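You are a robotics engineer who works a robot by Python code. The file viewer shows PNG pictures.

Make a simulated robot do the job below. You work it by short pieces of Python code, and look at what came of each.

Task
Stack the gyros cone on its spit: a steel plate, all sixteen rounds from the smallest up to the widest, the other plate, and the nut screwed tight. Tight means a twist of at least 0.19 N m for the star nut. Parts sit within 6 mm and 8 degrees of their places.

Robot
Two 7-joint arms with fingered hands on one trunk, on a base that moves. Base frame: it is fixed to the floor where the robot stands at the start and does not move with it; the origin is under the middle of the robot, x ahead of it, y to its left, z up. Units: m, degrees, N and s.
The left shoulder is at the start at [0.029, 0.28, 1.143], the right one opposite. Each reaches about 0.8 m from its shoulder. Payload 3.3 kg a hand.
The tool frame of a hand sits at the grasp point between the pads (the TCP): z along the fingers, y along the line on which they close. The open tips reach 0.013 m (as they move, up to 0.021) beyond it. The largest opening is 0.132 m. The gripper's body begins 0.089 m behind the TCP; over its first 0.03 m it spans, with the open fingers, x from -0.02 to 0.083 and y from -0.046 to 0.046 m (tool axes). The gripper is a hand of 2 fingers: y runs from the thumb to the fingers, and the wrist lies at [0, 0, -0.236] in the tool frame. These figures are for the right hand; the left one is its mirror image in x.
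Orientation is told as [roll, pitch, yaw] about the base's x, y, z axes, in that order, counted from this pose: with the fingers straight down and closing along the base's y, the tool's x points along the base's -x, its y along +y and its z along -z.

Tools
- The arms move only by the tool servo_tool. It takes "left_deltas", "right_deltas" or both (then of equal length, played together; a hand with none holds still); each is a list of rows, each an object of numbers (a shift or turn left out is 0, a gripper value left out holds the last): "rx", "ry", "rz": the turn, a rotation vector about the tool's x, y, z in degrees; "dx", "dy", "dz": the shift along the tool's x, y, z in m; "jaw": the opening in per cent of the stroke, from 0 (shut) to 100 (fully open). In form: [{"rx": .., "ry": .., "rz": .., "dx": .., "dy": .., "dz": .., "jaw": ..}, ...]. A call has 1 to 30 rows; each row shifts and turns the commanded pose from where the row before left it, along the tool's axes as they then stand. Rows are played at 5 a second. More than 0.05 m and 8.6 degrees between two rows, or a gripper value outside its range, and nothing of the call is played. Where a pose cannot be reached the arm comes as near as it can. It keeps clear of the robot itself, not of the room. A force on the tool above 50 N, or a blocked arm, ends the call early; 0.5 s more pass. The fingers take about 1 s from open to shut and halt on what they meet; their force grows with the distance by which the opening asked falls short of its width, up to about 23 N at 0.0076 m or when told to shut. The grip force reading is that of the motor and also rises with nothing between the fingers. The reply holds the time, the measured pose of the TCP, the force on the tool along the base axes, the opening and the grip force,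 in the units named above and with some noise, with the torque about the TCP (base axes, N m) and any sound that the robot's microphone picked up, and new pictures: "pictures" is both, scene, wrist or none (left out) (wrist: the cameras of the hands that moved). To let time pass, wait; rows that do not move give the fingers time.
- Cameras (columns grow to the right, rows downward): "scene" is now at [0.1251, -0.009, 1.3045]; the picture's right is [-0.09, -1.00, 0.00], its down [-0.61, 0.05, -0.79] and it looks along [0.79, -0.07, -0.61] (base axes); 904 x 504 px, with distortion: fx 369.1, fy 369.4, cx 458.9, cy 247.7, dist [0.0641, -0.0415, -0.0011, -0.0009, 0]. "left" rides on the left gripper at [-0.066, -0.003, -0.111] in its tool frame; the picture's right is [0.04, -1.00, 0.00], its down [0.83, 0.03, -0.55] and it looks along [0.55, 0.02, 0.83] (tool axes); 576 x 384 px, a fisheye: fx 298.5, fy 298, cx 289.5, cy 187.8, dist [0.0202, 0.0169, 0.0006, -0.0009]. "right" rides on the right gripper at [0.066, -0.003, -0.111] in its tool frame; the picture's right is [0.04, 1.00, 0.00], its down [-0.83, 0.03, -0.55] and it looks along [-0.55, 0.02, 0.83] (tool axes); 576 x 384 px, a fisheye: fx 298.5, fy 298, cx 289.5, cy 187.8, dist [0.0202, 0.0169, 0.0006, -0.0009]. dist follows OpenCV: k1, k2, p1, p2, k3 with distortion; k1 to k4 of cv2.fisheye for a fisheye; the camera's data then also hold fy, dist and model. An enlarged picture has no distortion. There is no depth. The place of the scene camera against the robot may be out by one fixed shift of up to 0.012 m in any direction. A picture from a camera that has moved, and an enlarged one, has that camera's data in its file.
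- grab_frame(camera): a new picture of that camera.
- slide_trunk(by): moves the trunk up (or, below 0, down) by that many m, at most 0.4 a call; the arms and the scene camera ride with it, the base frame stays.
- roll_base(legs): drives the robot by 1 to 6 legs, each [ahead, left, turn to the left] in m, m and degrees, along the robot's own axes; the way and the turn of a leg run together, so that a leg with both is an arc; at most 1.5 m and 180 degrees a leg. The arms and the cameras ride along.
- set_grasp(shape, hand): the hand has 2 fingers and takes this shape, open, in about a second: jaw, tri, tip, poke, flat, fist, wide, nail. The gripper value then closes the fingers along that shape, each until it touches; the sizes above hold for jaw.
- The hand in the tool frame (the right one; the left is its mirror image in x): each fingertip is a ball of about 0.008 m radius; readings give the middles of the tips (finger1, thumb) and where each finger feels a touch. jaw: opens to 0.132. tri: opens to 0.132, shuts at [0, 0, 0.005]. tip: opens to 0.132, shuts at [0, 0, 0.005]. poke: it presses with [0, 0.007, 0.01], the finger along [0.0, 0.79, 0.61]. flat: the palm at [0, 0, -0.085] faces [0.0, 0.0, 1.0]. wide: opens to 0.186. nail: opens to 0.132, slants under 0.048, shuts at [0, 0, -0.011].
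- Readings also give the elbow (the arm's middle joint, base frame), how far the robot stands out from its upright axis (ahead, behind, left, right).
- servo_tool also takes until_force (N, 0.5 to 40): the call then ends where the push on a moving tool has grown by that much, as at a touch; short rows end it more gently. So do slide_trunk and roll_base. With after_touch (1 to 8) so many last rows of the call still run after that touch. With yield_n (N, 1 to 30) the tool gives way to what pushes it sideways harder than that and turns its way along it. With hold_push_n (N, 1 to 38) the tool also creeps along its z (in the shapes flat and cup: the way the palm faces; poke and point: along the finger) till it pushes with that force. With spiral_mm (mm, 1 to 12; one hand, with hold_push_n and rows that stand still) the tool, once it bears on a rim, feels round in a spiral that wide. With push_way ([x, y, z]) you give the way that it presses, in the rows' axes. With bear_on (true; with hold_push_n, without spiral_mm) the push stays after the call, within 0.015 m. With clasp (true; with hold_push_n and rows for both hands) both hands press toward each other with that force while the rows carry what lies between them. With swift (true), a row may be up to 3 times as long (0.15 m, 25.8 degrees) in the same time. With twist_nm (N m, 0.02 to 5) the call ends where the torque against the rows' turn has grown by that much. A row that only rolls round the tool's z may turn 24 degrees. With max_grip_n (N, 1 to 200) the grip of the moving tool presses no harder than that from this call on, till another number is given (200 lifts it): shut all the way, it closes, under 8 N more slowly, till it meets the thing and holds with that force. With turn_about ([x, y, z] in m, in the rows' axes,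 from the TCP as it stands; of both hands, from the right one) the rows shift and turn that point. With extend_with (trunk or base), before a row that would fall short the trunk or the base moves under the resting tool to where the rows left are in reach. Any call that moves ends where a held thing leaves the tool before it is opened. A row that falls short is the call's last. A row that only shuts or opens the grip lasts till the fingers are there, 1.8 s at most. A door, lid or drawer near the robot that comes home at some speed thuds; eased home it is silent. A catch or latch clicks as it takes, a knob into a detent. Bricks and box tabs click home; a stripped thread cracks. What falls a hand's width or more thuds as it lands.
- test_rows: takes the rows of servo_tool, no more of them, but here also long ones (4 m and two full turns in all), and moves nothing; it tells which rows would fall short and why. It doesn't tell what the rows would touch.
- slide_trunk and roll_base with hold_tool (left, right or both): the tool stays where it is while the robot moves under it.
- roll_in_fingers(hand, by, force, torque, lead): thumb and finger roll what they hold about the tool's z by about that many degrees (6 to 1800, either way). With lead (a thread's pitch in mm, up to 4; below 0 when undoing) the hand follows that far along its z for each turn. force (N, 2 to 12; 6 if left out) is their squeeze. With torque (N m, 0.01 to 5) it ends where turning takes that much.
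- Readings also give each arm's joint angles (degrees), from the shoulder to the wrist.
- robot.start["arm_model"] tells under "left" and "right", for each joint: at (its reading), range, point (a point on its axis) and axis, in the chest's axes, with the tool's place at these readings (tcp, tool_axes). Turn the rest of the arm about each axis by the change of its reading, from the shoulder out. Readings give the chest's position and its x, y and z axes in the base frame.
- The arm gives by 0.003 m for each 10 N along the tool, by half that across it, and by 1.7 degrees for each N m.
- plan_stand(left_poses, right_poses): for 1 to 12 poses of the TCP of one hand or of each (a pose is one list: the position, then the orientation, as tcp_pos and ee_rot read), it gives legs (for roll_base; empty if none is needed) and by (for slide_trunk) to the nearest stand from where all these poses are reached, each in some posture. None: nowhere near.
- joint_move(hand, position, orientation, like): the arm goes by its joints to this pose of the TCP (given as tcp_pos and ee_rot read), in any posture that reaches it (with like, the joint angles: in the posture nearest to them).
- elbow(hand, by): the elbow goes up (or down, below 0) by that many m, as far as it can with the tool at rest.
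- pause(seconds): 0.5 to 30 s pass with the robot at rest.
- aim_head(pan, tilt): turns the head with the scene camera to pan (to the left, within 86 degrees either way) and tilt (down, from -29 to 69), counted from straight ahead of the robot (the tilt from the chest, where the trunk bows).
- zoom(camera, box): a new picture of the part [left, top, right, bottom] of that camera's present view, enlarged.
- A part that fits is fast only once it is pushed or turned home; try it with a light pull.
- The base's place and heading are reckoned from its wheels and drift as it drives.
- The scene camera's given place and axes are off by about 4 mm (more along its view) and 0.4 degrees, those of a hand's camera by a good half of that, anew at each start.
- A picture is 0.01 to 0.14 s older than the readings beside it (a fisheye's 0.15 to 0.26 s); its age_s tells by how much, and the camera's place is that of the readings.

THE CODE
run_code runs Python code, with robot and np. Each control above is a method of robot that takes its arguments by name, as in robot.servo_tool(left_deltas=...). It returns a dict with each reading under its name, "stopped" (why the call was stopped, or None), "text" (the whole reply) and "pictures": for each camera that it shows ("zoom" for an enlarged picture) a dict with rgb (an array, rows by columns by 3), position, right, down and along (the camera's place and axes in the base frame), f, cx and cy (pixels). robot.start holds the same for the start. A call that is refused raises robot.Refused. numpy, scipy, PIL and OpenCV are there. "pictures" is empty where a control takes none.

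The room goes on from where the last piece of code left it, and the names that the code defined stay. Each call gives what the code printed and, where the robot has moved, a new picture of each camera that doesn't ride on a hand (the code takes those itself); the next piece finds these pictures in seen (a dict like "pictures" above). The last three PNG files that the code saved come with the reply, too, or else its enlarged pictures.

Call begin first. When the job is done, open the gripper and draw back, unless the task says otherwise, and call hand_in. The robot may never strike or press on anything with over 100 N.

Request:
begin()

```text
The code runs in /workdir/runs/start0.
time: 0.0
left_tcp_pos: [0.3893, 0.1266, 1.0751]
left_ee_rot: [-0.1, -0.1, 0.1]
left_ft_force: [0.0, 0.1, -0.4]
left_ft_torque: [0.0, -0.01, -0.02]
left_gripper_width: 0.1319
left_grip_force: 0.1
left_shape: jaw
left_fingertips: [[0.0, 0.0741, 0.0052], [0.0005, -0.0747, 0.0048]]
left_joint angles: [140.5, 5.1, -112.1, 81.4, -83.0, 49.4, -110.2]
left_elbow: [0.2315, 0.2782, 1.3524]
right_tcp_pos: [0.3841, -0.1426, 1.0328]
right_ee_rot: [0.0, 0.1, 0.0]
right_ft_force: [0.3, 0.0, -1.0]
right_ft_torque: [-0.01, 0.01, 0.03]
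right_gripper_width: 0.1319
right_grip_force: 0.0
right_shape: jaw
right_fingertips: [[0.0002, 0.0741, 0.005], [0.0, -0.0744, 0.0053]]
right_joint angles: [132.7, 12.1, -105.0, 91.7, -83.7, 38.9, 76.4]
right_elbow: [0.256, -0.3153, 1.3234]
trunk travel left (down, up): [-0.425, 0.336]
robot x, y, heading: [0.0047, -0.0009, 0.2]
stands out: [0.481, 0.28, 0.346, 0.377]
chest position: [0.0135, 0.0003, 1.1424]
chest axes: [[0.9989, 0.0, -0.0458], [0.0, 1.0, 0.0002], [0.0458, -0.0002, 0.9989]]
head pan, tilt: [-5.2, 37.3]
at 0 s; pictures: scene
```

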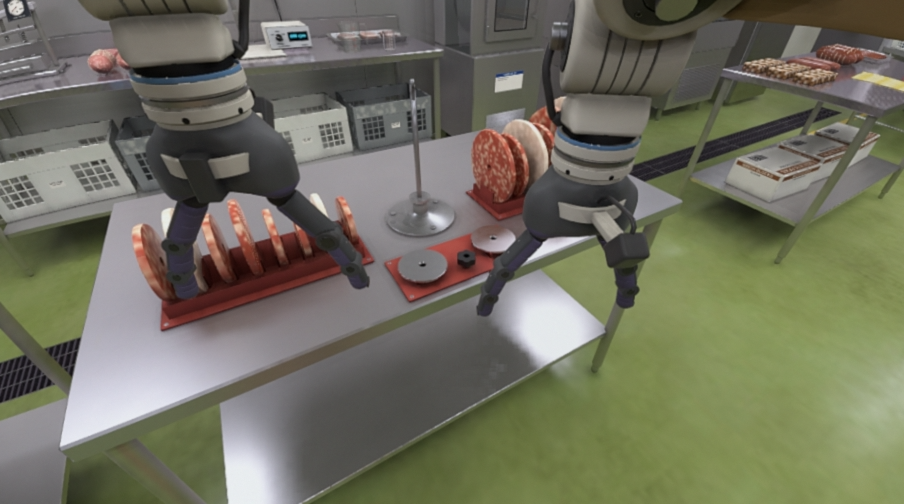

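```python
import json
print(robot.start.keys())
print({k:v for k,v in robot.start.items() if k not in ('pictures','text')})
p=robot.start['pictures']['scene']
print({k:v for k,v in p.items() if k!='rgb'})
from PIL import Image
def save(p,n):
    Image.fromarray(np.asarray(p['rgb']).astype(np.uint8)).save(n)
r=robot.zoom(camera='scene',box=[340,60,600,320]); save(r['pictures']['zoom'],'z1.png')
print({k:v for k,v in r['pictures']['zoom'].items() if k!='rgb'}, r['pictures']['zoom']['rgb'].shape)
r=robot.zoom(camera='scene',box=[110,160,390,350]); save(r['pictures']['zoom'],'z2.png')
```

```text
dict_keys(['stopped', 'text', 'time', 'left_tcp_pos', 'left_ee_rot', 'left_ft_force', 'left_ft_torque', 'left_gripper_width', 'left_grip_force', 'left_shape', 'left_fingertips', 'left_joint angles', 'left_elbow', 'right_tcp_pos', 'right_ee_rot', 'right_ft_force', 'right_ft_torque', 'right_gripper_width', 'right_grip_force', 'right_shape', 'right_fingertips', 'right_joint angles', 'right_elbow', 'trunk travel left (down, up)', 'robot x, y, heading', 'stands out', 'chest position', 'chest axes', 'head pan, tilt', 'pictures', 'arm_model'])
{'stopped': None, 'time': 0.0, 'left_tcp_pos': [0.3893, 0.1266, 1.0751], 'left_ee_rot': [-0.1, -0.1, 0.1], 'left_ft_force': [0.0, 0.1, -0.4], 'left_ft_torque': [0.0, -0.01, -0.02], 'left_gripper_width': 0.1319, 'left_grip_force': 0.1, 'left_shape': 'jaw', 'left_fingertips': [[0.0, 0.0741, 0.0052], [0.0005, -0.0747, 0.0048]], 'left_joint angles': [140.5, 5.1, -112.1, 81.4, -83.0, 49.4, -110.2], 'left_elbow': [0.2315, 0.2782, 1.3524], 'right_tcp_pos': [0.3841, -0.1426, 1.0328], 'right_ee_rot': [0.0, 0.1, 0.0], 'right_ft_force': [0.3, 0.0, -1.0], 'right_ft_torque': [-0.01, 0.01, 0.03], 'right_gripper_width': 0.1319, 'right_grip_force': 0.0, 'right_shape':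 'jaw', 'right_fingertips': [[0.0002, 0.0741, 0.005], [0.0, -0.0744, 0.0053]], 'right_joint angles': [132.7, 12.1, -105.0, 91.7, -83.7, 38.9, 76.4], 'right_elbow': [0.256, -0.3153, 1.3234], 'trunk travel left (down, up)': [-0.425, 0.336], 'robot x, y, heading': [0.0047, -0.0009, 0.2], 'stands out': [0.481, 0.28, 0.346, 0.377], 'chest position': [0.0135, 0.0003, 1.1424], 'chest axes': [[0.9989, 0.0, -0.0458], [0.0, 1.0, 0.0002], [0.0458, -0.0002, 0.9989]], 'head pan, tilt': [-5.2, 37.3], 'arm_model': {'left': {'at': [140.53, 5.05, -112.06, 81.44, -83.04, 49.45, -110.21], 'range': [[-66.0, 170.0], [-23.0, 147.0], [-147.0, 147.0], [2.0, 144.0], [-84.0, 84.0], [-115.0, 115.0], [-172.0, 172.0]], 'point': [[0.0155, 0.2144, 0.0008], [0.0155, 0.2804, 0.0008], [0.0706, 0.2881, 0.0682], [0.2087, 0.28, 0.2205], [0.3106, 0.1081, 0.2314], [0.3632, 0.1267, 0.1879], [0.3659, 0.1267, 0.133]], 'axis': [[0.0, -1.0, 0.0002], [-0.7745, 0.0001, 0.6326], [-0.6302, -0.0882, -0.7714], [0.6968, 0.374, -0.612], [-0.5722, -0.2246, -0.7888], [-0.3449, 0.9385, -0.0171], [-0.049, 0.0001, 0.9988]], 'slides': [False, False, False, False, False, False, False], 'tcp': [0.3748, 0.1267, -0.0481], 'tool_axes': [[-0.9988, 0.0002, -0.049], [0.0002, 1.0, -0.0001], [0.049, -0.0001, -0.9988]]}, 'right': {'at': [132.73, 12.1, -105.04, 91.66, -83.71, 38.93, 76.43], 'range': [[-66.0, 170.0], [-23.0, 147.0], [-147.0, 147.0], [2.0, 144.0], [-84.0, 84.0], [-115.0, 115.0], [-172.0, 172.0]], 'point': [[0.0155, -0.214, 0.0009], [0.0155, -0.28, 0.0009], [0.078, -0.2983, 0.0591], [0.2331, -0.3143, 0.1934], [0.3138, -0.1313, 0.1981], [0.3597, -0.1418, 0.1452], [0.3624, -0.1419, 0.0903]], 'axis': [[0.0, -1.0, 0.0002], [0.6814, -0.0001, -0.7319], [0.7156, -0.2095, 0.6663], [-0.6182, 0.2539, 0.7438], [0.7248, -0.182, 0.6645],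 [0.2346, 0.972, 0.0104], [0.0485, -0.001, -0.9988]], 'slides': [False, False, False, False, False, False, False], 'tcp': [0.3712, -0.1421, -0.0909], 'tool_axes': [[-0.9988, 0.0002, -0.0485], [0.0003, 1.0, -0.001], [0.0485, -0.001, -0.9988]]}}}
{'position': array([ 0.1251, -0.009 ,  1.3045]), 'right': array([-8.98e-02, -9.96e-01,  2.00e-04]), 'down': array([-0.6069,  0.0546, -0.7929]), 'along': array([ 0.7897, -0.0713, -0.6093]), 'f': 369.1, 'cx': 458.9, 'cy': 247.7, 'fy': 369.4, 'dist': array([ 0.0641, -0.0415, -0.0011, -0.0009,  0.    ]), 'model': 'radial', 'age_s': 0.093}
{'position': array([ 0.1251, -0.009 ,  1.3045]), 'right': array([-8.98e-02, -9.96e-01,  2.00e-04]), 'down': array([-0.6069,  0.0546, -0.7929]), 'along': array([ 0.7897, -0.0713, -0.6093]), 'f': 727.9, 'cx': 430.3, 'cy': 364.2, 'age_s': 0.093} (506, 904, 3)
at 0 s; pictures: z1.png, z2.png
```

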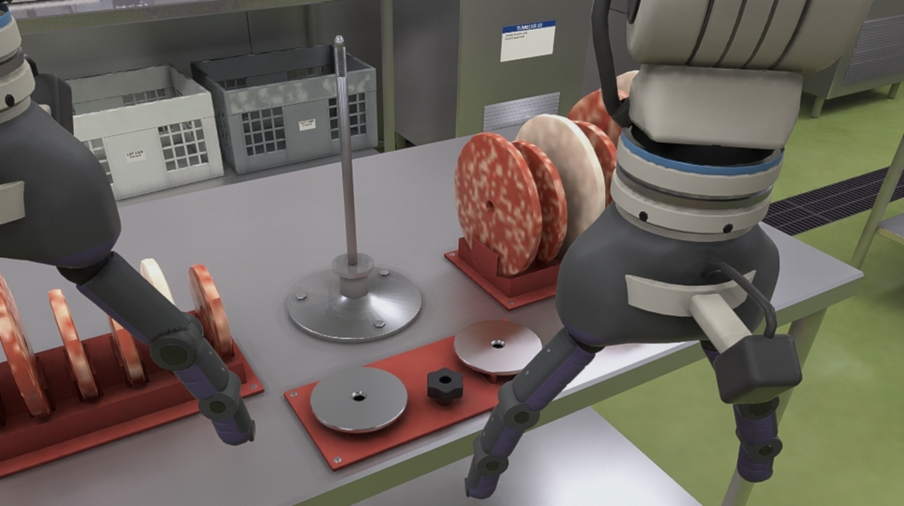

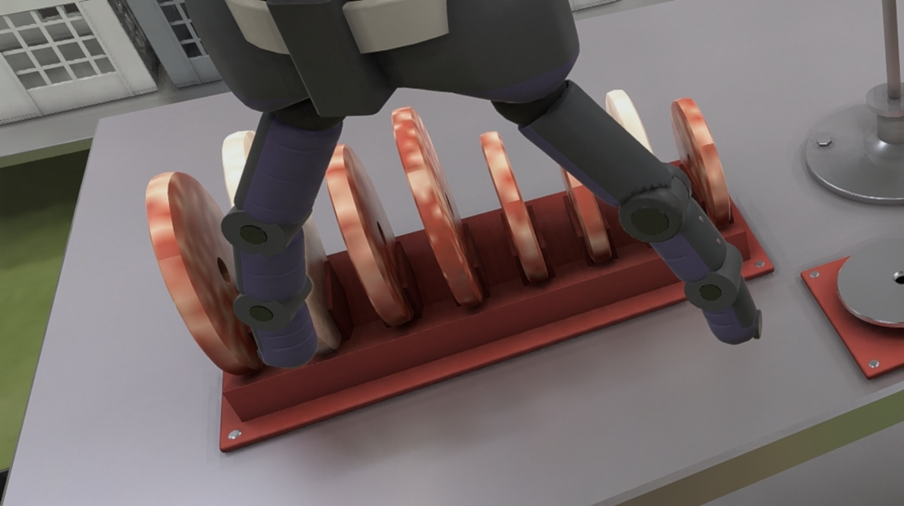

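```python
import cv2, time
from scipy.spatial.transform import Rotation as Rot
from PIL import ImageDraw
np.set_printoptions(precision=4,suppress=True,linewidth=150)
R0=np.diag([-1.,1,-1])
def rpy2R(r): return Rot.from_euler('xyz',r,degrees=True).as_matrix()@R0
def R2rpy(R): return Rot.from_matrix(R@R0.T).as_euler('xyz',degrees=True)
S={'last':robot.start}
def upd(r):
    if 'left_tcp_pos' in r or 'right_tcp_pos' in r:
        d=dict(S['last']); d.update(r); S['last']=d
    return r
def pose(h):
    r=S['last']; return np.array(r[h+'_tcp_pos']), rpy2R(r[h+'_ee_rot'])
def ray(p,u,v):
    f=p['f']; fy=p.get('fy',f)
    K=np.array([[f,0,p['cx']],[0,fy,p['cy']],[0,0,1.]])
    pts=np.array([[[u,v]]],float)
    m=p.get('model')
    if m is None: x,y=(u-p['cx'])/f,(v-p['cy'])/fy
    elif m=='radial': x,y=cv2.undistortPoints(pts,K,np.array(p['dist']))[0,0]
    else: x,y=cv2.fisheye.undistortPoints(pts,K,np.array(p['dist'])[:4].reshape(4,1))[0,0]
    d=x*np.array(p['right'])+y*np.array(p['down'])+np.array(p['along'])
    return np.array(p['position']),d/np.linalg.norm(d)
def proj(p,X):
    X=np.atleast_2d(X)-np.array(p['position'])
    C=np.stack([X@np.array(p['right']),X@np.array(p['down']),X@np.array(p['along'])],1)
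    f=p['f']; fy=p.get('fy',f); m=p.get('model')
    K=np.array([[f,0,p['cx']],[0,fy,p['cy']],[0,0,1.]])
    if m is None: return np.stack([f*C[:,0]/C[:,2]+p['cx'],fy*C[:,1]/C[:,2]+p['cy']],1)
    if m=='radial': return cv2.projectPoints(C.reshape(-1,1,3),np.zeros(3),np.zeros(3),K,np.array(p['dist']))[0].reshape(-1,2)
    r=np.hypot(C[:,0],C[:,1]); th=np.arctan2(r,C[:,2]); k=p['dist']
    td=th*(1+k[0]*th**2+k[1]*th**4+k[2]*th**6+k[3]*th**8)
    s=td/np.maximum(r,1e-12)
    return np.stack([f*C[:,0]*s+p['cx'],fy*C[:,1]*s+p['cy']],1)
def onz(p,u,v,z):
    o,d=ray(p,u,v); return o+d*(z-o[2])/d[2]
def tri(obs):
    A=np.zeros((3,3));b=np.zeros(3);rs=[]
    for p,u,v in obs:
        o,d=ray(p,u,v); M=np.eye(3)-np.outer(d,d); A+=M;b+=M@o; rs.append((o,M))
    X=np.linalg.solve(A,b)
    return X,[float(np.linalg.norm(M@(X-o))) for o,M in rs]
P={}
def grab(c,name=None):
    r=robot.grab_frame(camera=c); p=r['pictures'][c]
    if name: P[name]=p; save(p,name+'.png')
    return p
def zoom(c,box,name=None):
    r=robot.zoom(camera=c,box=[int(b) for b in box]); p=r['pictures']['zoom']
    if name: P[name]=p; save(p,name+'.png')
    return p
P['s0']=robot.start['pictures']['scene']
a=grab('left','l0'); b=grab('right','r0')
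print({k:v for k,v in a.items() if k!='rgb'})
print({k:v for k,v in b.items() if k!='rgb'})
```

```text
{'position': array([0.4563, 0.1242, 1.1863]), 'right': array([-0.0414, -0.9992, -0.0007]), 'down': array([-0.8323,  0.0341,  0.5533]), 'along': array([-0.5528,  0.0234, -0.833 ]), 'f': 298.5, 'cx': 289.5, 'cy': 187.8, 'fy': 298.0, 'dist': array([ 0.0202,  0.0169,  0.0006, -0.0009]), 'model': 'fisheye', 'age_s': 0.174}
{'position': array([ 0.319 , -0.1451,  1.1438]), 'right': array([-0.041 ,  0.9992, -0.0016]), 'down': array([0.8337, 0.035 , 0.5511]), 'along': array([ 0.5506,  0.0213, -0.8345]), 'f': 298.5, 'cx': 289.5, 'cy': 187.8, 'fy': 298.0, 'dist': array([ 0.0202,  0.0169,  0.0006, -0.0009]), 'model': 'fisheye', 'age_s': 0.203}
at 0 s; pictures: l0.png, r0.png
```

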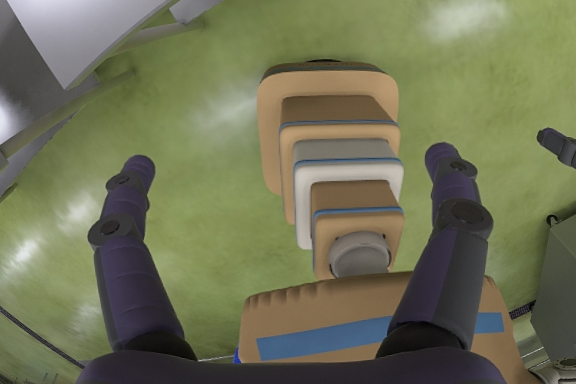

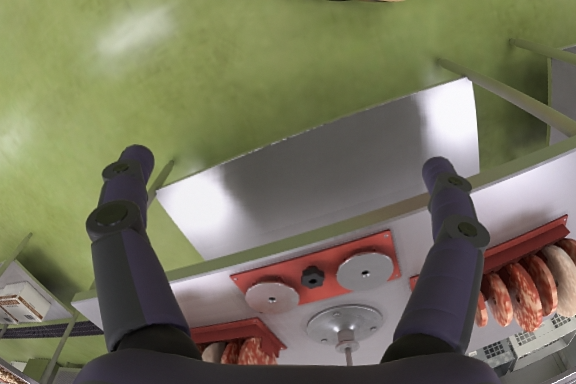

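```python
s=P['s0'];r=P['r0']
for n,a,b in [('pl1',(423,265),(365,273)),('pl2',(494,238),(272,298)),('nut',(466,255),(313,275)),('collar',(420,196),(346,337)),('board corner',(410,302),(390,229))]:
    print(n,tri([(s,*a),(r,*b)]))
for z in (0.75,0.8,0.85):
    print(z,[onz(s,u,v,z)[:2] for u,v in [(61,447),(682,201),(114,203),(421,217)]])
```

```text
pl1 (array([0.7414, 0.0134, 0.7863]), [0.0006482729974620376, 0.0006482729974621587])
pl2 (array([ 0.85  , -0.1612,  0.7682]), [0.0009332636067189399, 0.0009332636067187755])
nut (array([ 0.7576, -0.0831,  0.7859]), [0.007203459935698451, 0.007203459935698549])
collar (array([0.9896, 0.0181, 0.802 ]), [0.012988204484792749, 0.012988204484792836])
board corner (array([0.6424, 0.0403, 0.7748]), [0.0021149294763499684, 0.0021149294763499736])
0.75 [array([0.4249, 0.5386]), array([ 1.0058, -0.7364]), array([1.1364, 0.8798]), array([0.9915, 0.0178])]
0.8 [array([0.3978, 0.4892]), array([ 0.9263, -0.6708]), array([1.0452, 0.7997]), array([0.9134, 0.0154])]
0.85 [array([0.3708, 0.4398]), array([ 0.8469, -0.6052]), array([0.954 , 0.7196]), array([0.8352, 0.013 ])]
at 0 s; pictures: none, as the robot has not moved
```

```python
r=upd(robot.aim_head(pan=55,tilt=45)); P['sL']=r['pictures']['scene']; save(P['sL'],'sL.png')
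r=upd(robot.aim_head(pan=-55,tilt=45)); P['sR']=r['pictures']['scene']; save(P['sR'],'sR.png')
r=upd(robot.aim_head(pan=0,tilt=65)); P['sD']=r['pictures']['scene']; save(P['sD'],'sD.png')
print(r['text'])
```

```text
time: 5.6
left_tcp_pos: [0.3892, 0.1269, 1.0752]
left_ee_rot: [-0.1, 0.0, 0.1]
left_ft_force: [-0.3, 0.5, -0.7]
left_ft_torque: [-0.01, 0.03, 0.0]
left_gripper_width: 0.1319
left_grip_force: 0.0
left_shape: jaw
left_fingertips: [[0.0, 0.0741, 0.0052], [0.0005, -0.0747, 0.0048]]
left_joint angles: [140.5, 5.0, -112.1, 81.4, -83.1, 49.5, -110.3]
left_elbow: [0.2315, 0.2782, 1.3524]
right_tcp_pos: [0.3846, -0.1427, 1.0327]
right_ee_rot: [0.0, 0.1, 0.0]
right_ft_force: [-0.2, -0.6, 0.4]
right_ft_torque: [0.01, 0.01, 0.02]
right_gripper_width: 0.1319
right_grip_force: 0.1
right_shape: jaw
right_fingertips: [[0.0002, 0.0741, 0.005], [0.0, -0.0744, 0.0053]]
right_joint angles: [132.7, 12.0, -105.1, 91.4, -83.7, 39.0, 76.2]
right_elbow: [0.2557, -0.3136, 1.324]
trunk travel left (down, up): [-0.425, 0.336]
robot x, y, heading: [0.0047, -0.0009, 0.2]
stands out: [0.481, 0.28, 0.346, 0.377]
chest position: [0.0135, 0.0003, 1.1424]
chest axes: [[0.9989, 0.0, -0.0458], [0.0, 1.0, 0.0002], [0.0458, -0.0002, 0.9989]]
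head pan, tilt: [-0.1, 65.1]
at 6 s; pictures: scene, sL.png, sR.png, sD.png
```

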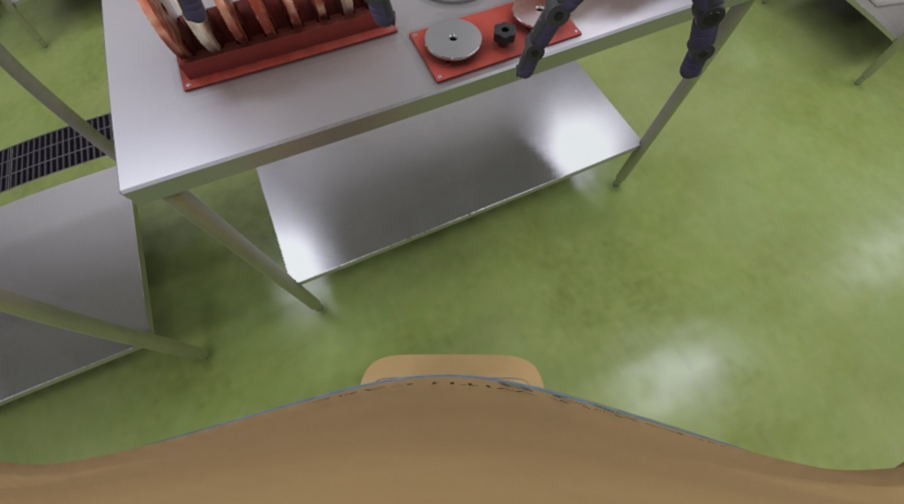

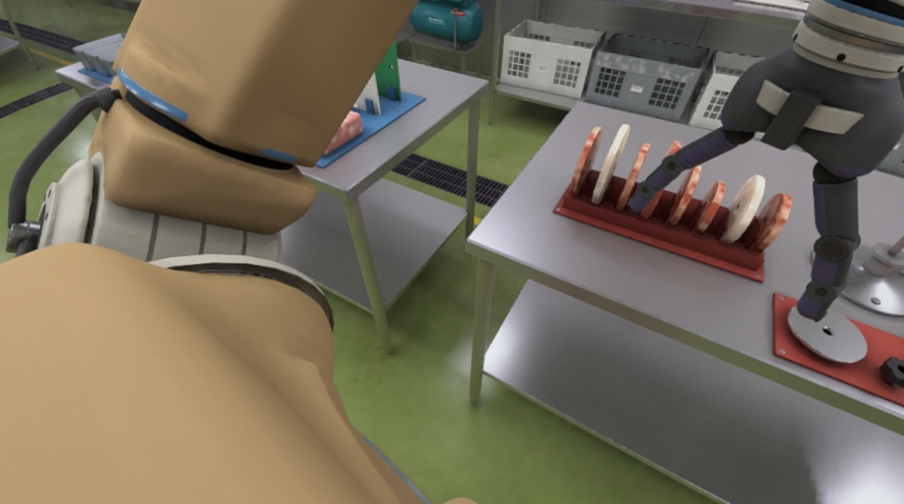

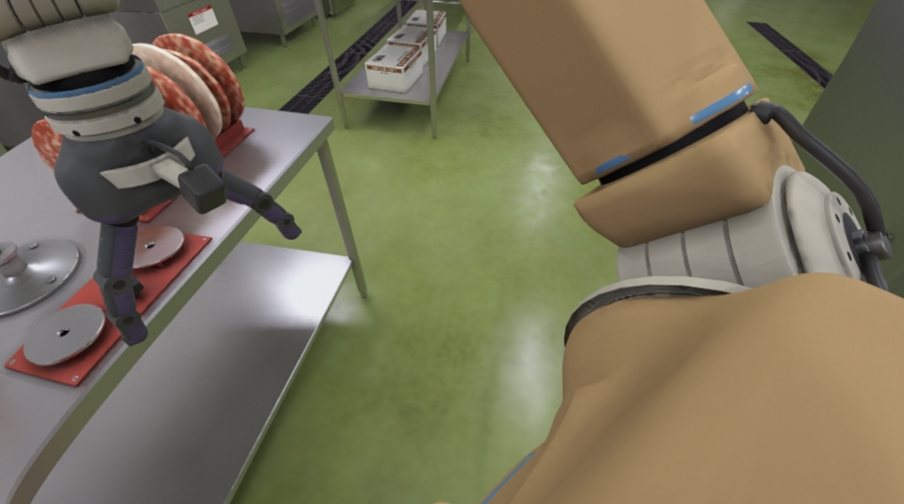

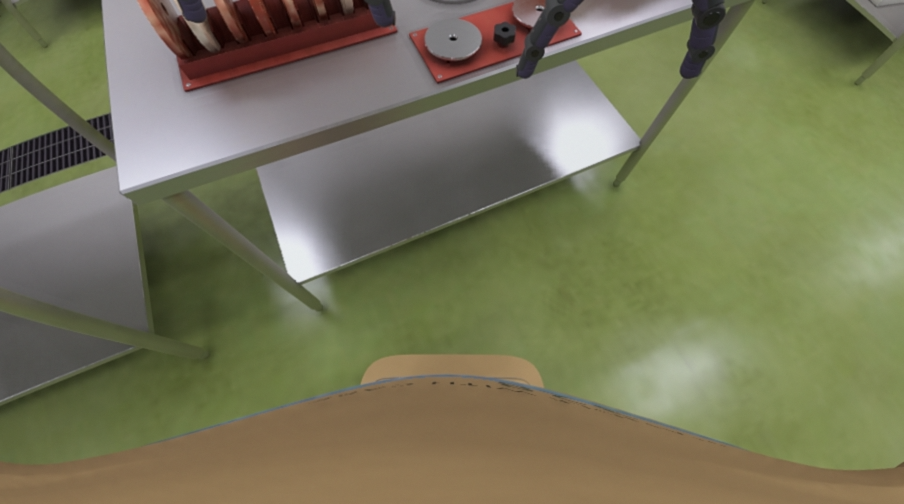

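```python
def rows_to(p0,Ra,p1,Rb,step=0.035,astep=7.0,jaw=None,nmin=1):
    p0=np.array(p0,float);p1=np.array(p1,float)
    rv=Rot.from_matrix(Ra.T@Rb).as_rotvec()
    n=int(max(nmin,np.ceil(np.linalg.norm(p1-p0)/step-1e-9),np.ceil(np.degrees(np.linalg.norm(rv))/astep-1e-9)))
    rows=[];R=Ra.copy();d=(p1-p0)/n;dR=Rot.from_rotvec(rv/n).as_matrix();rd=np.degrees(rv/n)
    for i in range(n):
        l=R.T@d
        row=dict(dx=float(l[0]),dy=float(l[1]),dz=float(l[2]),rx=float(rd[0]),ry=float(rd[1]),rz=float(rd[2]))
        if jaw is not None: row['jaw']=float(jaw)
        rows.append(row);R=R@dR
    return rows
def path_rows(h,wps,start=None,**k):
    p,R=start if start is not None else pose(h); rows=[]
    for q,Q in wps:
        Q=R if Q is None else Q; q=p if q is None else np.array(q,float)
        rows+=rows_to(p,R,q,Q,**k); p,R=q,Q
    return rows
def brief(r,h):
    print(h,'t',r['time'],'pos',r[h+'_tcp_pos'],'rot',r[h+'_ee_rot'],'F',r[h+'_ft_force'],'T',r[h+'_ft_torque'],'w',r[h+'_gripper_width'],'g',r[h+'_grip_force'],'stop:',r['stopped'])
def servo(h,rows,quiet=False,**k):
    for i in range(0,len(rows),30):
        r=upd(robot.servo_tool(**{h+'_deltas':rows[i:i+30]},**k))
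        if r['stopped']: break
    if not quiet or r['stopped']: brief(r,h)
    return r
def test(h,wps,**k):
    rows=path_rows(h,wps,step=10,astep=179)
    r=robot.test_rows(**{h+'_deltas':rows}); return r['text']
print(test('left',[([0.25,0.42,1.05],None)]))
print(test('right',[([0.25,-0.42,1.05],None)]))
```

```text
left hand would fall short: row 1 (row 1: joint 1, 5 at its end (1 is at the shoulder); short by 0.053 m and 0.0 degrees; another posture of the arm reaches the last pose; with extend_with the robot looks for a place from which the rows are in reach)
left fingertips at the last pose, as now bent (base frame): [[0.25, 0.494, 1.047], [0.249, 0.345, 1.047]]
right hand would fall short: row 1 (row 1: joint 1, 5 at its end (1 is at the shoulder); short by 0.047 m and 0.0 degrees; another posture of the arm reaches the last pose; with extend_with the robot looks for a place from which the rows are in reach)
right fingertips at the last pose, as now bent (base frame): [[0.248, -0.346, 1.046], [0.248, -0.494, 1.046]]
at 6 s; pictures: scene
```

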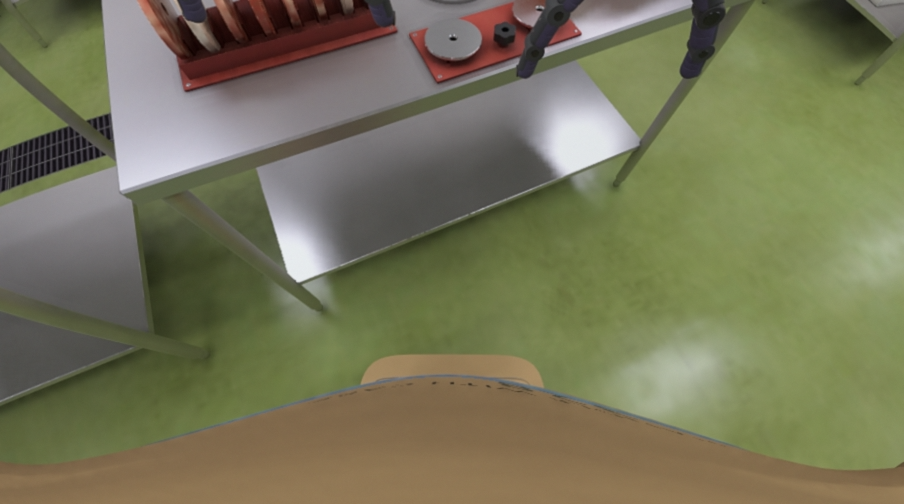

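```python
AM=robot.start['arm_model']
from scipy.optimize import least_squares
def rodr(a,t):
    K=np.array([[0,-a[2],a[1]],[a[2],0,-a[0]],[-a[1],a[0],0]]); return np.eye(3)+np.sin(t)*K+(1-np.cos(t))*K@K
AMn={h:dict(at=np.array(AM[h]['at']),rg=np.array(AM[h]['range']),pt=np.array(AM[h]['point']),ax=np.array(AM[h]['axis'])/np.linalg.norm(AM[h]['axis'],axis=1)[:,None],tcp=np.array(AM[h]['tcp']),R=Rot.from_matrix(np.array(AM[h]['tool_axes']).T).as_matrix()) for h in ('left','right')}
def fkc(h,q,jac=False):
    m=AMn[h];R=np.eye(3);t=np.zeros(3);pts=[];axs=[]
    for i in range(7):
        pts.append(R@m['pt'][i]+t);axs.append(R@m['ax'][i])
        Ri=rodr(m['ax'][i],np.radians(q[i]-m['at'][i])); ti=m['pt'][i]-Ri@m['pt'][i]
        t=R@ti+t;R=R@Ri
    p=R@m['tcp']+t;Rt=R@m['R']
    if jac:
        J=np.array([np.r_[np.cross(a,p-o),a] for a,o in zip(axs,pts)]).T
        return p,Rt,J,pts
    return p,Rt,pts
def chest():
    r=S['last']; return np.array(r['chest position']),np.array(r['chest axes']).T
def fk(h,q,ch=None):
    c,C=ch or chest(); p,R,pts=fkc(h,q); return c+C@p,C@R,[c+C@x for x in pts]
def ikc(h,p,R,q0,iters=60,mid=0.0):
    m=AMn[h];q=np.array(q0,float);lo,hi=m['rg'][:,0]+2,m['rg'][:,1]-2
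    for it in range(iters):
        pp,RR,J,_=fkc(h,q,True)
        e=np.r_[p-pp,0.25*Rot.from_matrix(R@RR.T).as_rotvec()]
        J=J.copy();J[3:]*=0.25
        free=np.ones(7,bool)
        for k in range(3):
            Jf=J*free
            Jp=Jf.T@np.linalg.inv(Jf@Jf.T+1e-4*np.eye(6))
            dq=Jp@e
            if mid and it<iters-8:
                u=(q-(lo+hi)/2)/((hi-lo)/2)
                dq+=(np.eye(7)-Jp@Jf)@(-mid*u**5*free)*free
            dq=np.degrees(dq); 
            bad=((q<=lo+1e-6)&(dq<0))|((q>=hi-1e-6)&(dq>0))
            if not (bad&free).any(): break
            free&=~bad
        s=np.abs(dq).max()
        if s>15: dq*=15/s
        q=np.clip(q+dq,lo,hi)
        if np.linalg.norm(e)<1e-4 and (not mid or it>=iters-8): break
    pp,RR,_=fkc(h,q)
    return q,np.linalg.norm(p-pp),np.degrees(np.linalg.norm(Rot.from_matrix(R@RR.T).as_rotvec()))
def ik(h,p,R,q0,ch=None,**k):
    c,C=ch or chest(); return ikc(h,C.T@(np.array(p)-c),C.T@R,q0,**k)
def margin(h,q):
    m=AMn[h]; return np.minimum(q-m['rg'][:,0],m['rg'][:,1]-q)
def iks(h,p,R,ch=None,n=14,seed=0):
    rng=np.random.default_rng(seed);m=AMn[h];out=[]
    for i in range(n):
        q0=m['rg'][:,0]+(0.15+0.7*rng.random(7))*(m['rg'][:,1]-m['rg'][:,0])
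        q,e,a=ik(h,p,R,q0,ch,mid=0.3)
        if e<0.002 and a<1 and not any(np.abs(q-o).max()<20 for o in out): out.append(q)
    return sorted(out,key=lambda q:-margin(h,q).min())
for h in ('left','right'):
    q=S['last'][h+'_joint angles']; p,R,pts=fk(h,q); print(p,R2rpy(R),pts[3],pts[5]); 
    print(np.linalg.norm(pts[1]-pts[3]),np.linalg.norm(pts[3]-pts[5]),np.linalg.norm(pts[5]-p))
    for q in ([0,0,0,2,0,0,0],[0,0,0,90,0,0,0]):
        p,R,pts=fk(h,q); print(q,p,R.T.round(2).tolist(),pts[3],pts[5])
t=time.time()
print(iks('right',[0.45,-0.4,1.05],rpy2R([0,-60,0])),time.time()-t)
print(rpy2R([0,-60,0]).T)
```

```text
[0.3855 0.1271 1.0769] [ 0.062  -0.1044 -0.0341] [0.2322 0.28   1.353 ] [0.385  0.1269 1.3132]
0.29255057233321685 0.22000605764573153 0.23627296702897627
[0, 0, 0, 2, 0, 0, 0] [0.0132 0.2806 0.3455] [[0.0, 1.0, -0.0], [1.0, -0.0, -0.01], [-0.01, -0.0, -1.0]] [0.045  0.2807 0.8504] [0.0149 0.2806 0.5818]
[0, 0, 0, 90, 0, 0, 0] [0.5485 0.2805 0.801 ] [[0.0, 1.0, 0.0], [0.04, -0.0, 1.0], [1.0, -0.0, -0.04]] [0.045  0.2807 0.8504] [0.3124 0.2806 0.8109]
[ 0.3806 -0.1413  1.0346] [ 0.0196 -0.1122  0.0607] [ 0.2554 -0.3135  1.3247] [ 0.3801 -0.1413  1.271 ]
0.2925305076485472 0.2193391283985424 0.23636814596223388
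[0, 0, 0, 2, 0, 0, 0] [ 0.0132 -0.2797  0.3455] [[0.0, 1.0, 0.0], [1.0, -0.0, -0.01], [-0.01, 0.0, -1.0]] [ 0.0451 -0.2797  0.8505] [ 0.0149 -0.2797  0.5818]
[0, 0, 0, 90, 0, 0, 0] [ 0.5487 -0.2797  0.801 ] [[-0.0, 1.0, 0.0], [0.04, -0.0, 1.0], [1.0, 0.0, -0.04]] [ 0.0451 -0.2797  0.8505] [ 0.3125 -0.2797  0.8109]
[array([  2.0268, 105.8843,  12.1839, 139.3893, -47.6605, -28.7455,  48.3908]), array([105.4683,  84.7836, -77.9847, 139.497 , -68.7014, -28.44  ,  48.8024]), array([148.0976,  -1.3809, 124.18  , 139.5077,  69.5282, -28.4143,  45.7762])] 0.7365758419036865
[[-0.5    0.    -0.866]
 [ 0.     1.     0.   ]
 [ 0.866  0.    -0.5  ]]
at 6 s; pictures: none, as the robot has not moved
```

```python
for h,sg in (('left',1),('right',-1)):
    for rpy in ([0,-60,0],[0,-60+0,0]):
        R=rpy2R(rpy)
        for flip in (0,180):
            RR=R@Rot.from_euler('z',flip,degrees=True).as_matrix()
            print(h,flip,R2rpy(RR).round(1))
            for q in iks(h,[0.42,sg*0.45,0.95],RR): print('   ',q.round(0),fk(h,q)[2][3])
        break
```

```text
left 0 [  0. -60.   0.]
    [ 141.   34.  134.  136.   69.  -33. -167.] [0.1952 0.4614 1.3017]
    [  -3.  119.  -41.  136.   22.  -32. -169.] [0.0618 0.5446 1.2644]
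    [ -49.   72.   52.  136.  -39.  -32. -170.] [-0.0146  0.5642  1.0851]
    [  26.  108.  -53.  136.    1.  -32. -170.] [0.0172 0.5647 1.212 ]
left 180 [  0.  60. 180.]
    [142.  35. 134. 136.  68. -33.  13.] [0.1924 0.4634 1.3023]
    [-25.  61.  41. 136. -55. -32.   7.] [-0.0083  0.5449  1.0225]
    [ 67. 103. -83. 136. -14. -32.   9.] [-0.0057  0.5705  1.1624]
    [  49.  -20.   68.  136.   12. -113. -170.] [0.2425 0.2048 0.9575]
right 0 [  0. -60.   0.]
    [142.  35. 134. 136.  68. -33.  13.] [ 0.1919 -0.4628  1.3023]
    [-25.  61.  41. 136. -55. -32.   7.] [-0.0087 -0.5436  1.022 ]
    [ 68. 103. -83. 136. -14. -32.   9.] [-0.0063 -0.5694  1.1626]
    [  52.  -21.   71.  136.    8. -113. -170.] [ 0.2494 -0.2006  0.9672]
right 180 [  0.  60. 180.]
    [ 141.   34.  134.  136.   69.  -33. -167.] [ 0.1948 -0.4607  1.3017]
    [  -3.  119.  -41.  136.   22.  -32. -169.] [ 0.0619 -0.5433  1.2651]
    [ -51.   72.   53.  136.  -37.  -32. -170.] [-0.0151 -0.5639  1.0891]
    [  23.  109.  -52.  136.    3.  -31. -170.] [ 0.0199 -0.5624  1.2174]
at 6 s; pictures: none, as the robot has not moved
```

```python
r=upd(robot.slide_trunk(by=0.12)); print(r['text'])
r=upd(robot.joint_move(hand='right',position=[0.42,-0.45,1.07],orientation=[0,-60,0],like=[-25,61,41,136,-55,-32,7])); brief(r,'right'); print(r['right_joint angles'])
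r=upd(robot.joint_move(hand='left',position=[0.42,0.45,1.07],orientation=[0,60,180],like=[-25,61,41,136,-55,-32,7])); brief(r,'left'); print(r['left_joint angles'])
r=upd(robot.aim_head(pan=0,tilt=38)); P['s1']=r['pictures']['scene']; print(r['text'])
```

```text
time: 7.6
left_tcp_pos: [0.3907, 0.1264, 1.1953]
left_ee_rot: [-0.1, 0.0, 0.1]
left_ft_force: [0.4, 0.0, -0.8]
left_ft_torque: [-0.01, 0.02, 0.02]
left_gripper_width: 0.1319
left_grip_force: 0.1
left_shape: jaw
left_fingertips: [[0.0, 0.0741, 0.0052], [0.0005, -0.0747, 0.0048]]
left_joint angles: [138.1, 4.1, -113.0, 79.1, -83.5, 49.6, -112.2]
left_elbow: [0.2289, 0.2768, 1.4718]
right_tcp_pos: [0.3855, -0.1436, 1.1512]
right_ee_rot: [-0.1, 0.2, 0.0]
right_ft_force: [0.0, -0.3, 0.1]
right_ft_torque: [-0.01, 0.0, -0.03]
right_gripper_width: 0.1319
right_grip_force: 0.1
right_shape: jaw
right_fingertips: [[0.0002, 0.0741, 0.005], [0.0, -0.0744, 0.0053]]
right_joint angles: [130.9, 11.3, -106.4, 89.6, -83.4, 39.3, 74.7]
right_elbow: [0.2493, -0.3108, 1.4438]
trunk travel left (down, up): [-0.545, 0.216]
robot x, y, heading: [0.0047, -0.0009, 0.2]
stands out: [0.482, 0.28, 0.344, 0.375]
chest position: [0.0077, 0.0009, 1.2629]
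chest axes: [[0.9999, 0.0, -0.0153], [0.0, 1.0, 0.0001], [0.0153, -0.0001, 0.9999]]
head pan, tilt: [-0.1, 65.1]
right t 12.1 pos [0.4215, -0.4513, 1.0697] rot [-0.1, -59.8, 0.1] F [-0.3, -0.6, 0.5] T [0.02, -0.02, 0.03] w 0.1319 g 0.1 stop: None
[-23.0, 61.4, 38.9, 135.0, -56.3, -32.8, 7.5]
left t 17.3 pos [0.4215, 0.4497, 1.0709] rot [0.5, 59.9, -179.6] F [0.7, 0.1, -0.9] T [0.0, 0.02, 0.04] w 0.1319 g 0.3 stop: None
[-23.1, 61.0, 38.8, 134.7, -56.0, -32.7, 7.1]
time: 18.6
left_tcp_pos: [0.4215, 0.4497, 1.0707]
left_ee_rot: [0.4, 59.7, -179.6]
left_ft_force: [-0.6, -1.0, 0.0]
left_ft_torque: [0.03, 0.0, 0.03]
left_gripper_width: 0.1319
left_grip_force: 0.1
left_shape: jaw
left_fingertips: [[0.0, 0.0741, 0.0052], [0.0005, -0.0747, 0.0048]]
left_joint angles: [-23.1, 61.0, 38.8, 134.7, -56.0, -32.7, 7.1]
left_elbow: [-0.0066, 0.5445, 1.1397]
right_tcp_pos: [0.4198, -0.4511, 1.0688]
right_ee_rot: [-0.1, -59.8, 0.1]
right_ft_force: [0.0, 0.6, -0.5]
right_ft_torque: [0.0, 0.02, -0.01]
right_gripper_width: 0.1319
right_grip_force: 0.1
right_shape: jaw
right_fingertips: [[0.0002, 0.0741, 0.005], [0.0, -0.0744, 0.0053]]
right_joint angles: [-23.2, 61.0, 38.4, 134.5, -55.6, -32.8, 6.5]
right_elbow: [-0.0077, -0.5422, 1.1416]
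trunk travel left (down, up): [-0.545, 0.216]
robot x, y, heading: [0.0047, -0.0009, 0.2]
stands out: [0.438, 0.28, 0.615, 0.615]
chest position: [0.0048, 0.0009, 1.264]
chest axes: [[0.9999, 0.0, -0.0127], [0.0, 1.0, 0.0], [0.0127, 0.0, 0.9999]]
head pan, tilt: [-0.1, 38.0]
at 19 s; pictures: scene
```

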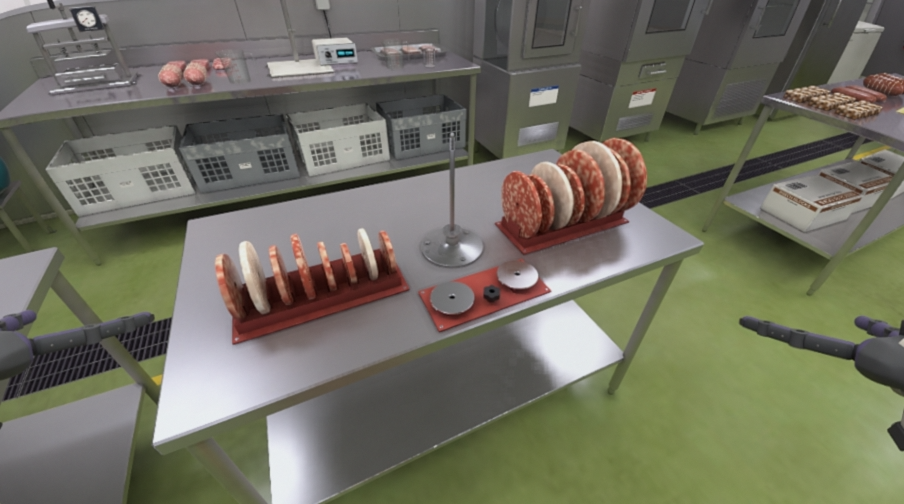

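```python
zoom('scene',[480,125,670,260],'zR1'); zoom('scene',[200,215,420,350],'zL1'); zoom('scene',[400,215,570,335],'zP1')
for n in ('zR1','zL1','zP1'): print({k:v for k,v in P[n].items() if k!='rgb'})
```

```text
{'position': array([ 0.1123, -0.0001,  1.4246]), 'right': array([-0.0011, -1.    ,  0.    ]), 'down': array([-0.617 ,  0.0007, -0.787 ]), 'along': array([ 0.787 , -0.0009, -0.617 ]), 'f': 1394.9, 'cx': 19.1, 'cy': 459.8, 'age_s': 0.094}
{'position': array([ 0.1123, -0.0001,  1.4246]), 'right': array([-0.0011, -1.    ,  0.    ]), 'down': array([-0.617 ,  0.0007, -0.787 ]), 'along': array([ 0.787 , -0.0009, -0.617 ]), 'f': 1391.0, 'cx': 1001.8, 'cy': 123.0, 'age_s': 0.094}
{'position': array([ 0.1123, -0.0001,  1.4246]), 'right': array([-0.0011, -1.    ,  0.    ]), 'down': array([-0.617 ,  0.0007, -0.787 ]), 'along': array([ 0.787 , -0.0009, -0.617 ]), 'f': 1562.8, 'cx': 342.1, 'cy': 138.1, 'age_s': 0.094}
at 19 s; pictures: zR1.png, zL1.png, zP1.png
```

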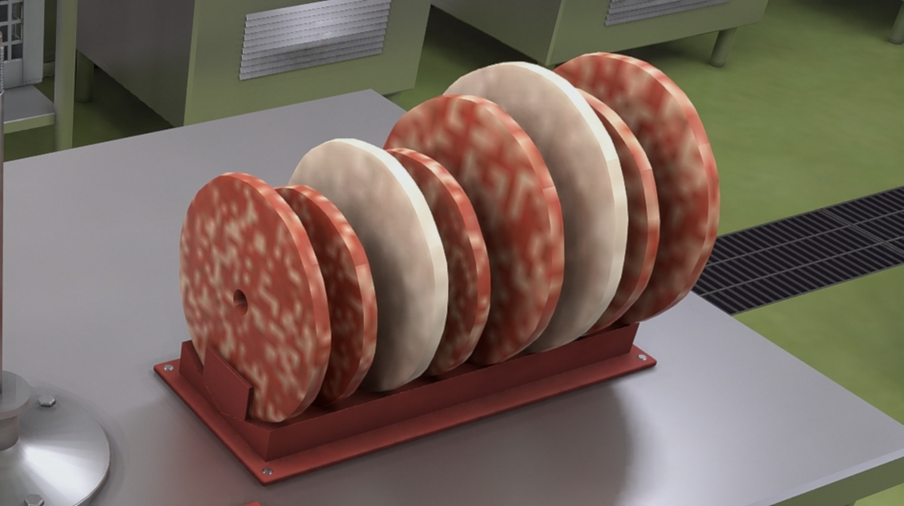

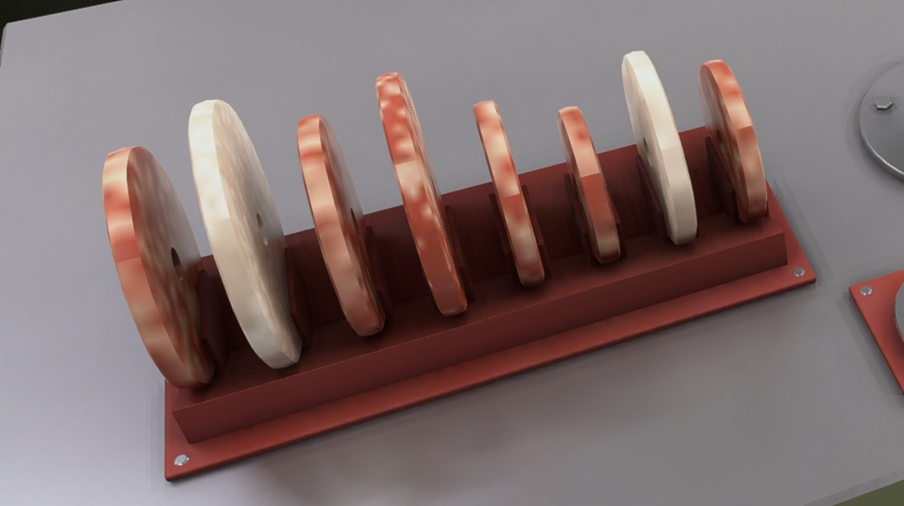

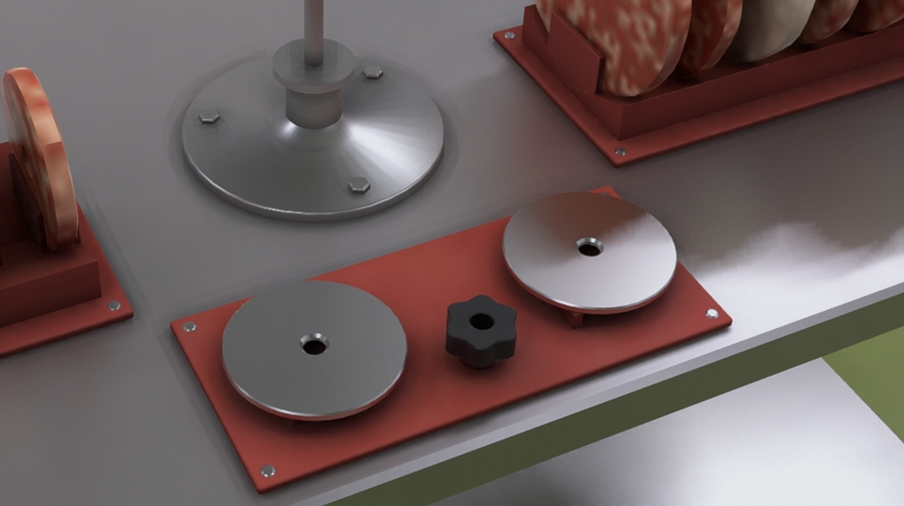

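```python
s=P['s1']
for z in (0.75,0.76,0.77):
    a=onz(s,154,442,z);b=onz(s,702,243,z); d=a-b
    print(z,a,b,np.linalg.norm(d),np.degrees(np.arctan2(-d[0],d[1])), onz(P['zP1'],313,137,z))
print(tri([(P['s0'],413,81),(s,452,132)]))
print(tri([(P['z1'] if 'z1' in P else P['s0'],423,265),(P['zP1'],314,343),(P['r0'],365,273)]))
z=0.76
a=onz(s,154,442,z);b=onz(s,702,243,z); d=a-b; th=np.arctan2(-d[0],d[1]); n=np.array([np.cos(th),np.sin(th)])
sp=onz(P['zP1'],313,137,z)[:2]
print('spit depth',(sp-a[:2])@n)
tgt=sp-n*((sp-a[:2])@n+0.50); print(tgt)
```

```text
0.75 [0.4228 0.5314 0.75  ] [ 0.9937 -0.7196  0.75  ] 1.3751153676072174 24.525653643891626 [0.974  0.0193 0.75  ]
0.76 [0.4182 0.5235 0.76  ] [ 0.9806 -0.709   0.76  ] 1.354731208585468 24.525653643891626 [0.9613 0.019  0.76  ]
0.77 [0.4136 0.5157 0.77  ] [ 0.9675 -0.6983  0.77  ] 1.3343470495637186 24.525653643891623 [0.9485 0.0187 0.77  ]
(array([0.9445, 0.013 , 1.1083]), [0.001707018100732193, 0.0017070181007321637])
(array([0.741 , 0.014 , 0.7856]), [0.00153598348157621, 0.0019113999072488835, 0.0005660008644593759])
spit depth 0.28460534820004385
[ 0.2475 -0.3067]
at 19 s; pictures: none, as the robot has not moved
```

```python
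print(onz(P['sR'],815,100,0))
x0,y0,h0=S['last']['robot x, y, heading']
d=tgt-np.array([x0,y0]); ah=d@n; lf=d@np.array([-n[1],n[0]]); print(ah,lf)
r=upd(robot.roll_base(legs=[[0,0,24.5-h0],[float(ah),float(lf),0]])); print(r['text']); P['s2']=r['pictures']['scene']
zoom('scene',[520,170,800,350],'zR2'); zoom('scene',[130,170,410,350],'zL2')
```

```text
[-0.5603 -4.1123  0.    ]
0.09391820891661157 -0.3789633223686595
time: 22.7
left_tcp_pos: [0.4421, 0.2671, 1.0697]
left_ee_rot: [0.3, 59.9, -155.2]
left_ft_force: [-0.2, 0.2, -0.4]
left_ft_torque: [-0.02, 0.01, -0.03]
left_gripper_width: 0.1319
left_grip_force: 0.0
left_shape: jaw
left_fingertips: [[0.0, 0.0741, 0.0052], [0.0005, -0.0747, 0.0048]]
left_joint angles: [-23.2, 60.9, 38.9, 134.8, -56.1, -32.7, 7.1]
left_elbow: [0.0142, 0.1784, 1.1412]
right_tcp_pos: [0.815, -0.5517, 1.069]
right_ee_rot: [0.1, -59.8, 24.4]
right_ft_force: [0.6, -0.1, -0.2]
right_ft_torque: [0.02, -0.02, -0.02]
right_gripper_width: 0.1319
right_grip_force: 0.1
right_shape: jaw
right_fingertips: [[0.0002, 0.0741, 0.005], [0.0, -0.0744, 0.0053]]
right_joint angles: [-23.2, 61.0, 38.4, 134.5, -55.6, -32.8, 6.4]
right_elbow: [0.4623, -0.8134, 1.1407]
trunk travel left (down, up): [-0.546, 0.215]
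robot x, y, heading: [0.248, -0.3115, 24.5]
stands out: [0.438, 0.308, 0.615, 0.616]
chest position: [0.2495, -0.3146, 1.2641]
chest axes: [[0.9101, 0.4141, -0.0127], [-0.4141, 0.9102, 0.0003], [0.0117, 0.005, 0.9999]]
head pan, tilt: [-0.1, 38.0]
at 23 s; pictures: scene, zR2.png, zL2.png
```

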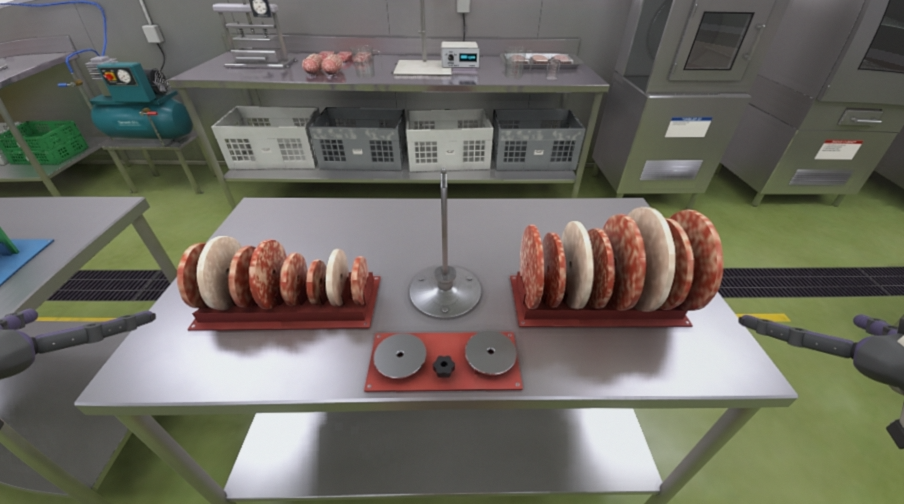

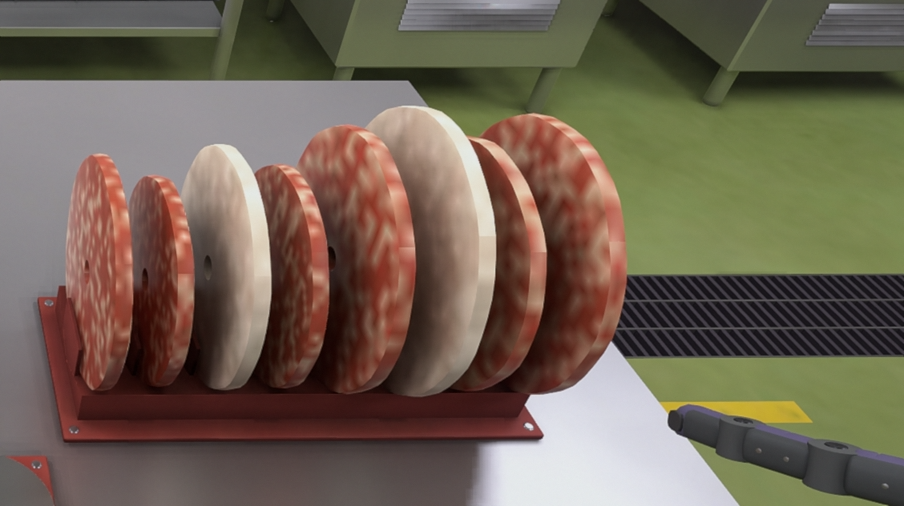

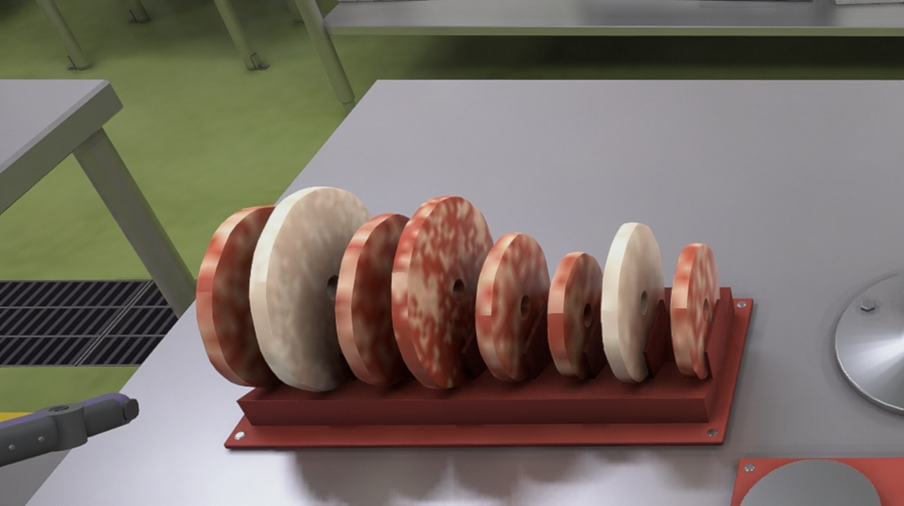

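```python
TH=np.radians(24.5); RT=Rot.from_euler('z',TH).as_matrix(); OT=np.array([0.248,-0.3115,0])
def toT(p): return (np.array(p)-OT)@RT
def frT(p): return np.array(p)@RT.T+OT
ZT=0.765
for n,pts in (('zR2',[(49,302),(74,431),(528,426)]),('zL2',[(741,305),(712,433),(240,435)])):
    for u,v in pts: print(n,toT(onz(P[n],u,v,0.772)))
print(tri([(P['zR1'],168,368),(P['zR2'],49,302)]),tri([(P['zR1'],267,471),(P['zR2'],74,431)]),tri([(P['zR1'],642,358),(P['zR2'],528,426)]))
print(tri([(P['zL1'],799,272),(P['zL2'],712,433)]),tri([(P['zL1'],181,460),(P['zL2'],240,435)]))
print('top',toT(tri([(P['s0'],413,81),(P['s1'],452,132),(P['s2'],444,173)])[0]))
def disc(p,u,vt,vb,Xc):
    a=[]
    for v in (vt,vb):
        o,d=ray(p,u,v); d=d@RT; a.append(np.arctan2(-d[2],d[0]))
    o=toT(o); m=(a[0]+a[1])/2; L=(Xc-o[0])/np.cos(m)
    return 2*L*np.sin((a[1]-a[0])/2), o[2]-L*np.sin(m)
RR=[(98,154,391),(155,176,387),(220,144,390),(280,165,388),(348,125,393),(412,106,397),(475,137,391),(538,114,394)]
LL=[(697,243,378),(634,223,383),(577,252,379),(516,233,381),(446,196,389),(388,214,387),(322,187,391),(262,206,387)]
xr=(toT(onz(P['zR2'],49,302,0.772))[0]+toT(onz(P['zR2'],74,431,0.772))[0])/2
xl=(toT(onz(P['zL2'],741,305,0.772))[0]+toT(onz(P['zL2'],712,433,0.772))[0])/2
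print(xr,xl)
for i,a in enumerate(RR): D,z=disc(P['zR2'],*a,xr); print('R',i+1,round(D,4),round(z,4),round(z-D/2,4))
for i,a in enumerate(LL): D,z=disc(P['zL2'],*a,xl); print('L',i+1,round(D,4),round(z,4),round(z-D/2,4))
```

```text
zR2 [ 0.8163 -0.1486  0.772 ]
zR2 [ 0.6637 -0.1505  0.772 ]
zR2 [ 0.6681 -0.518   0.772 ]
zL2 [0.813  0.2082 0.772 ]
zL2 [0.6623 0.2053 0.772 ]
zL2 [0.661  0.5831 0.772 ]
(array([ 1.0121, -0.1174,  0.8097]), [0.00029380128438744865, 0.0002938012843873745]) (array([ 0.8856, -0.1776,  0.8067]), [0.0012570003815007091, 0.0012570003815008091]) (array([ 1.0299, -0.4931,  0.808 ]), [0.0008825120236050592, 0.0008825120236051589])
(array([0.7419, 0.126 , 0.8108]), [0.0011759050433656371, 0.001175905043365599]) (array([0.5906, 0.4417, 0.8175]), [0.0012588434607988083, 0.0012588434607986676])
top [0.7283 0.0227 1.1189]
0.7399797302677305 0.7376543769634273
R 1 0.1883 0.875 0.7809
R 2 0.169 0.8653 0.7808
R 3 0.1946 0.8806 0.7833
R 4 0.1779 0.8705 0.7815
R 5 0.2106 0.8888 0.7835
R 6 0.2271 0.8964 0.7829
R 7 0.2005 0.8834 0.7832
R 8 0.2191 0.8937 0.7841
L 1 0.1103 0.8361 0.781
L 2 0.1298 0.8447 0.7798
L 3 0.1041 0.8307 0.7786
L 4 0.1205 0.8404 0.7801
L 5 0.1551 0.8566 0.7791
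L 6 0.14 0.8479 0.7779
L 7 0.1634 0.8607 0.7789
L 8 0.1459 0.8525 0.7795
at 23 s; pictures: none, as the robot has not moved
```

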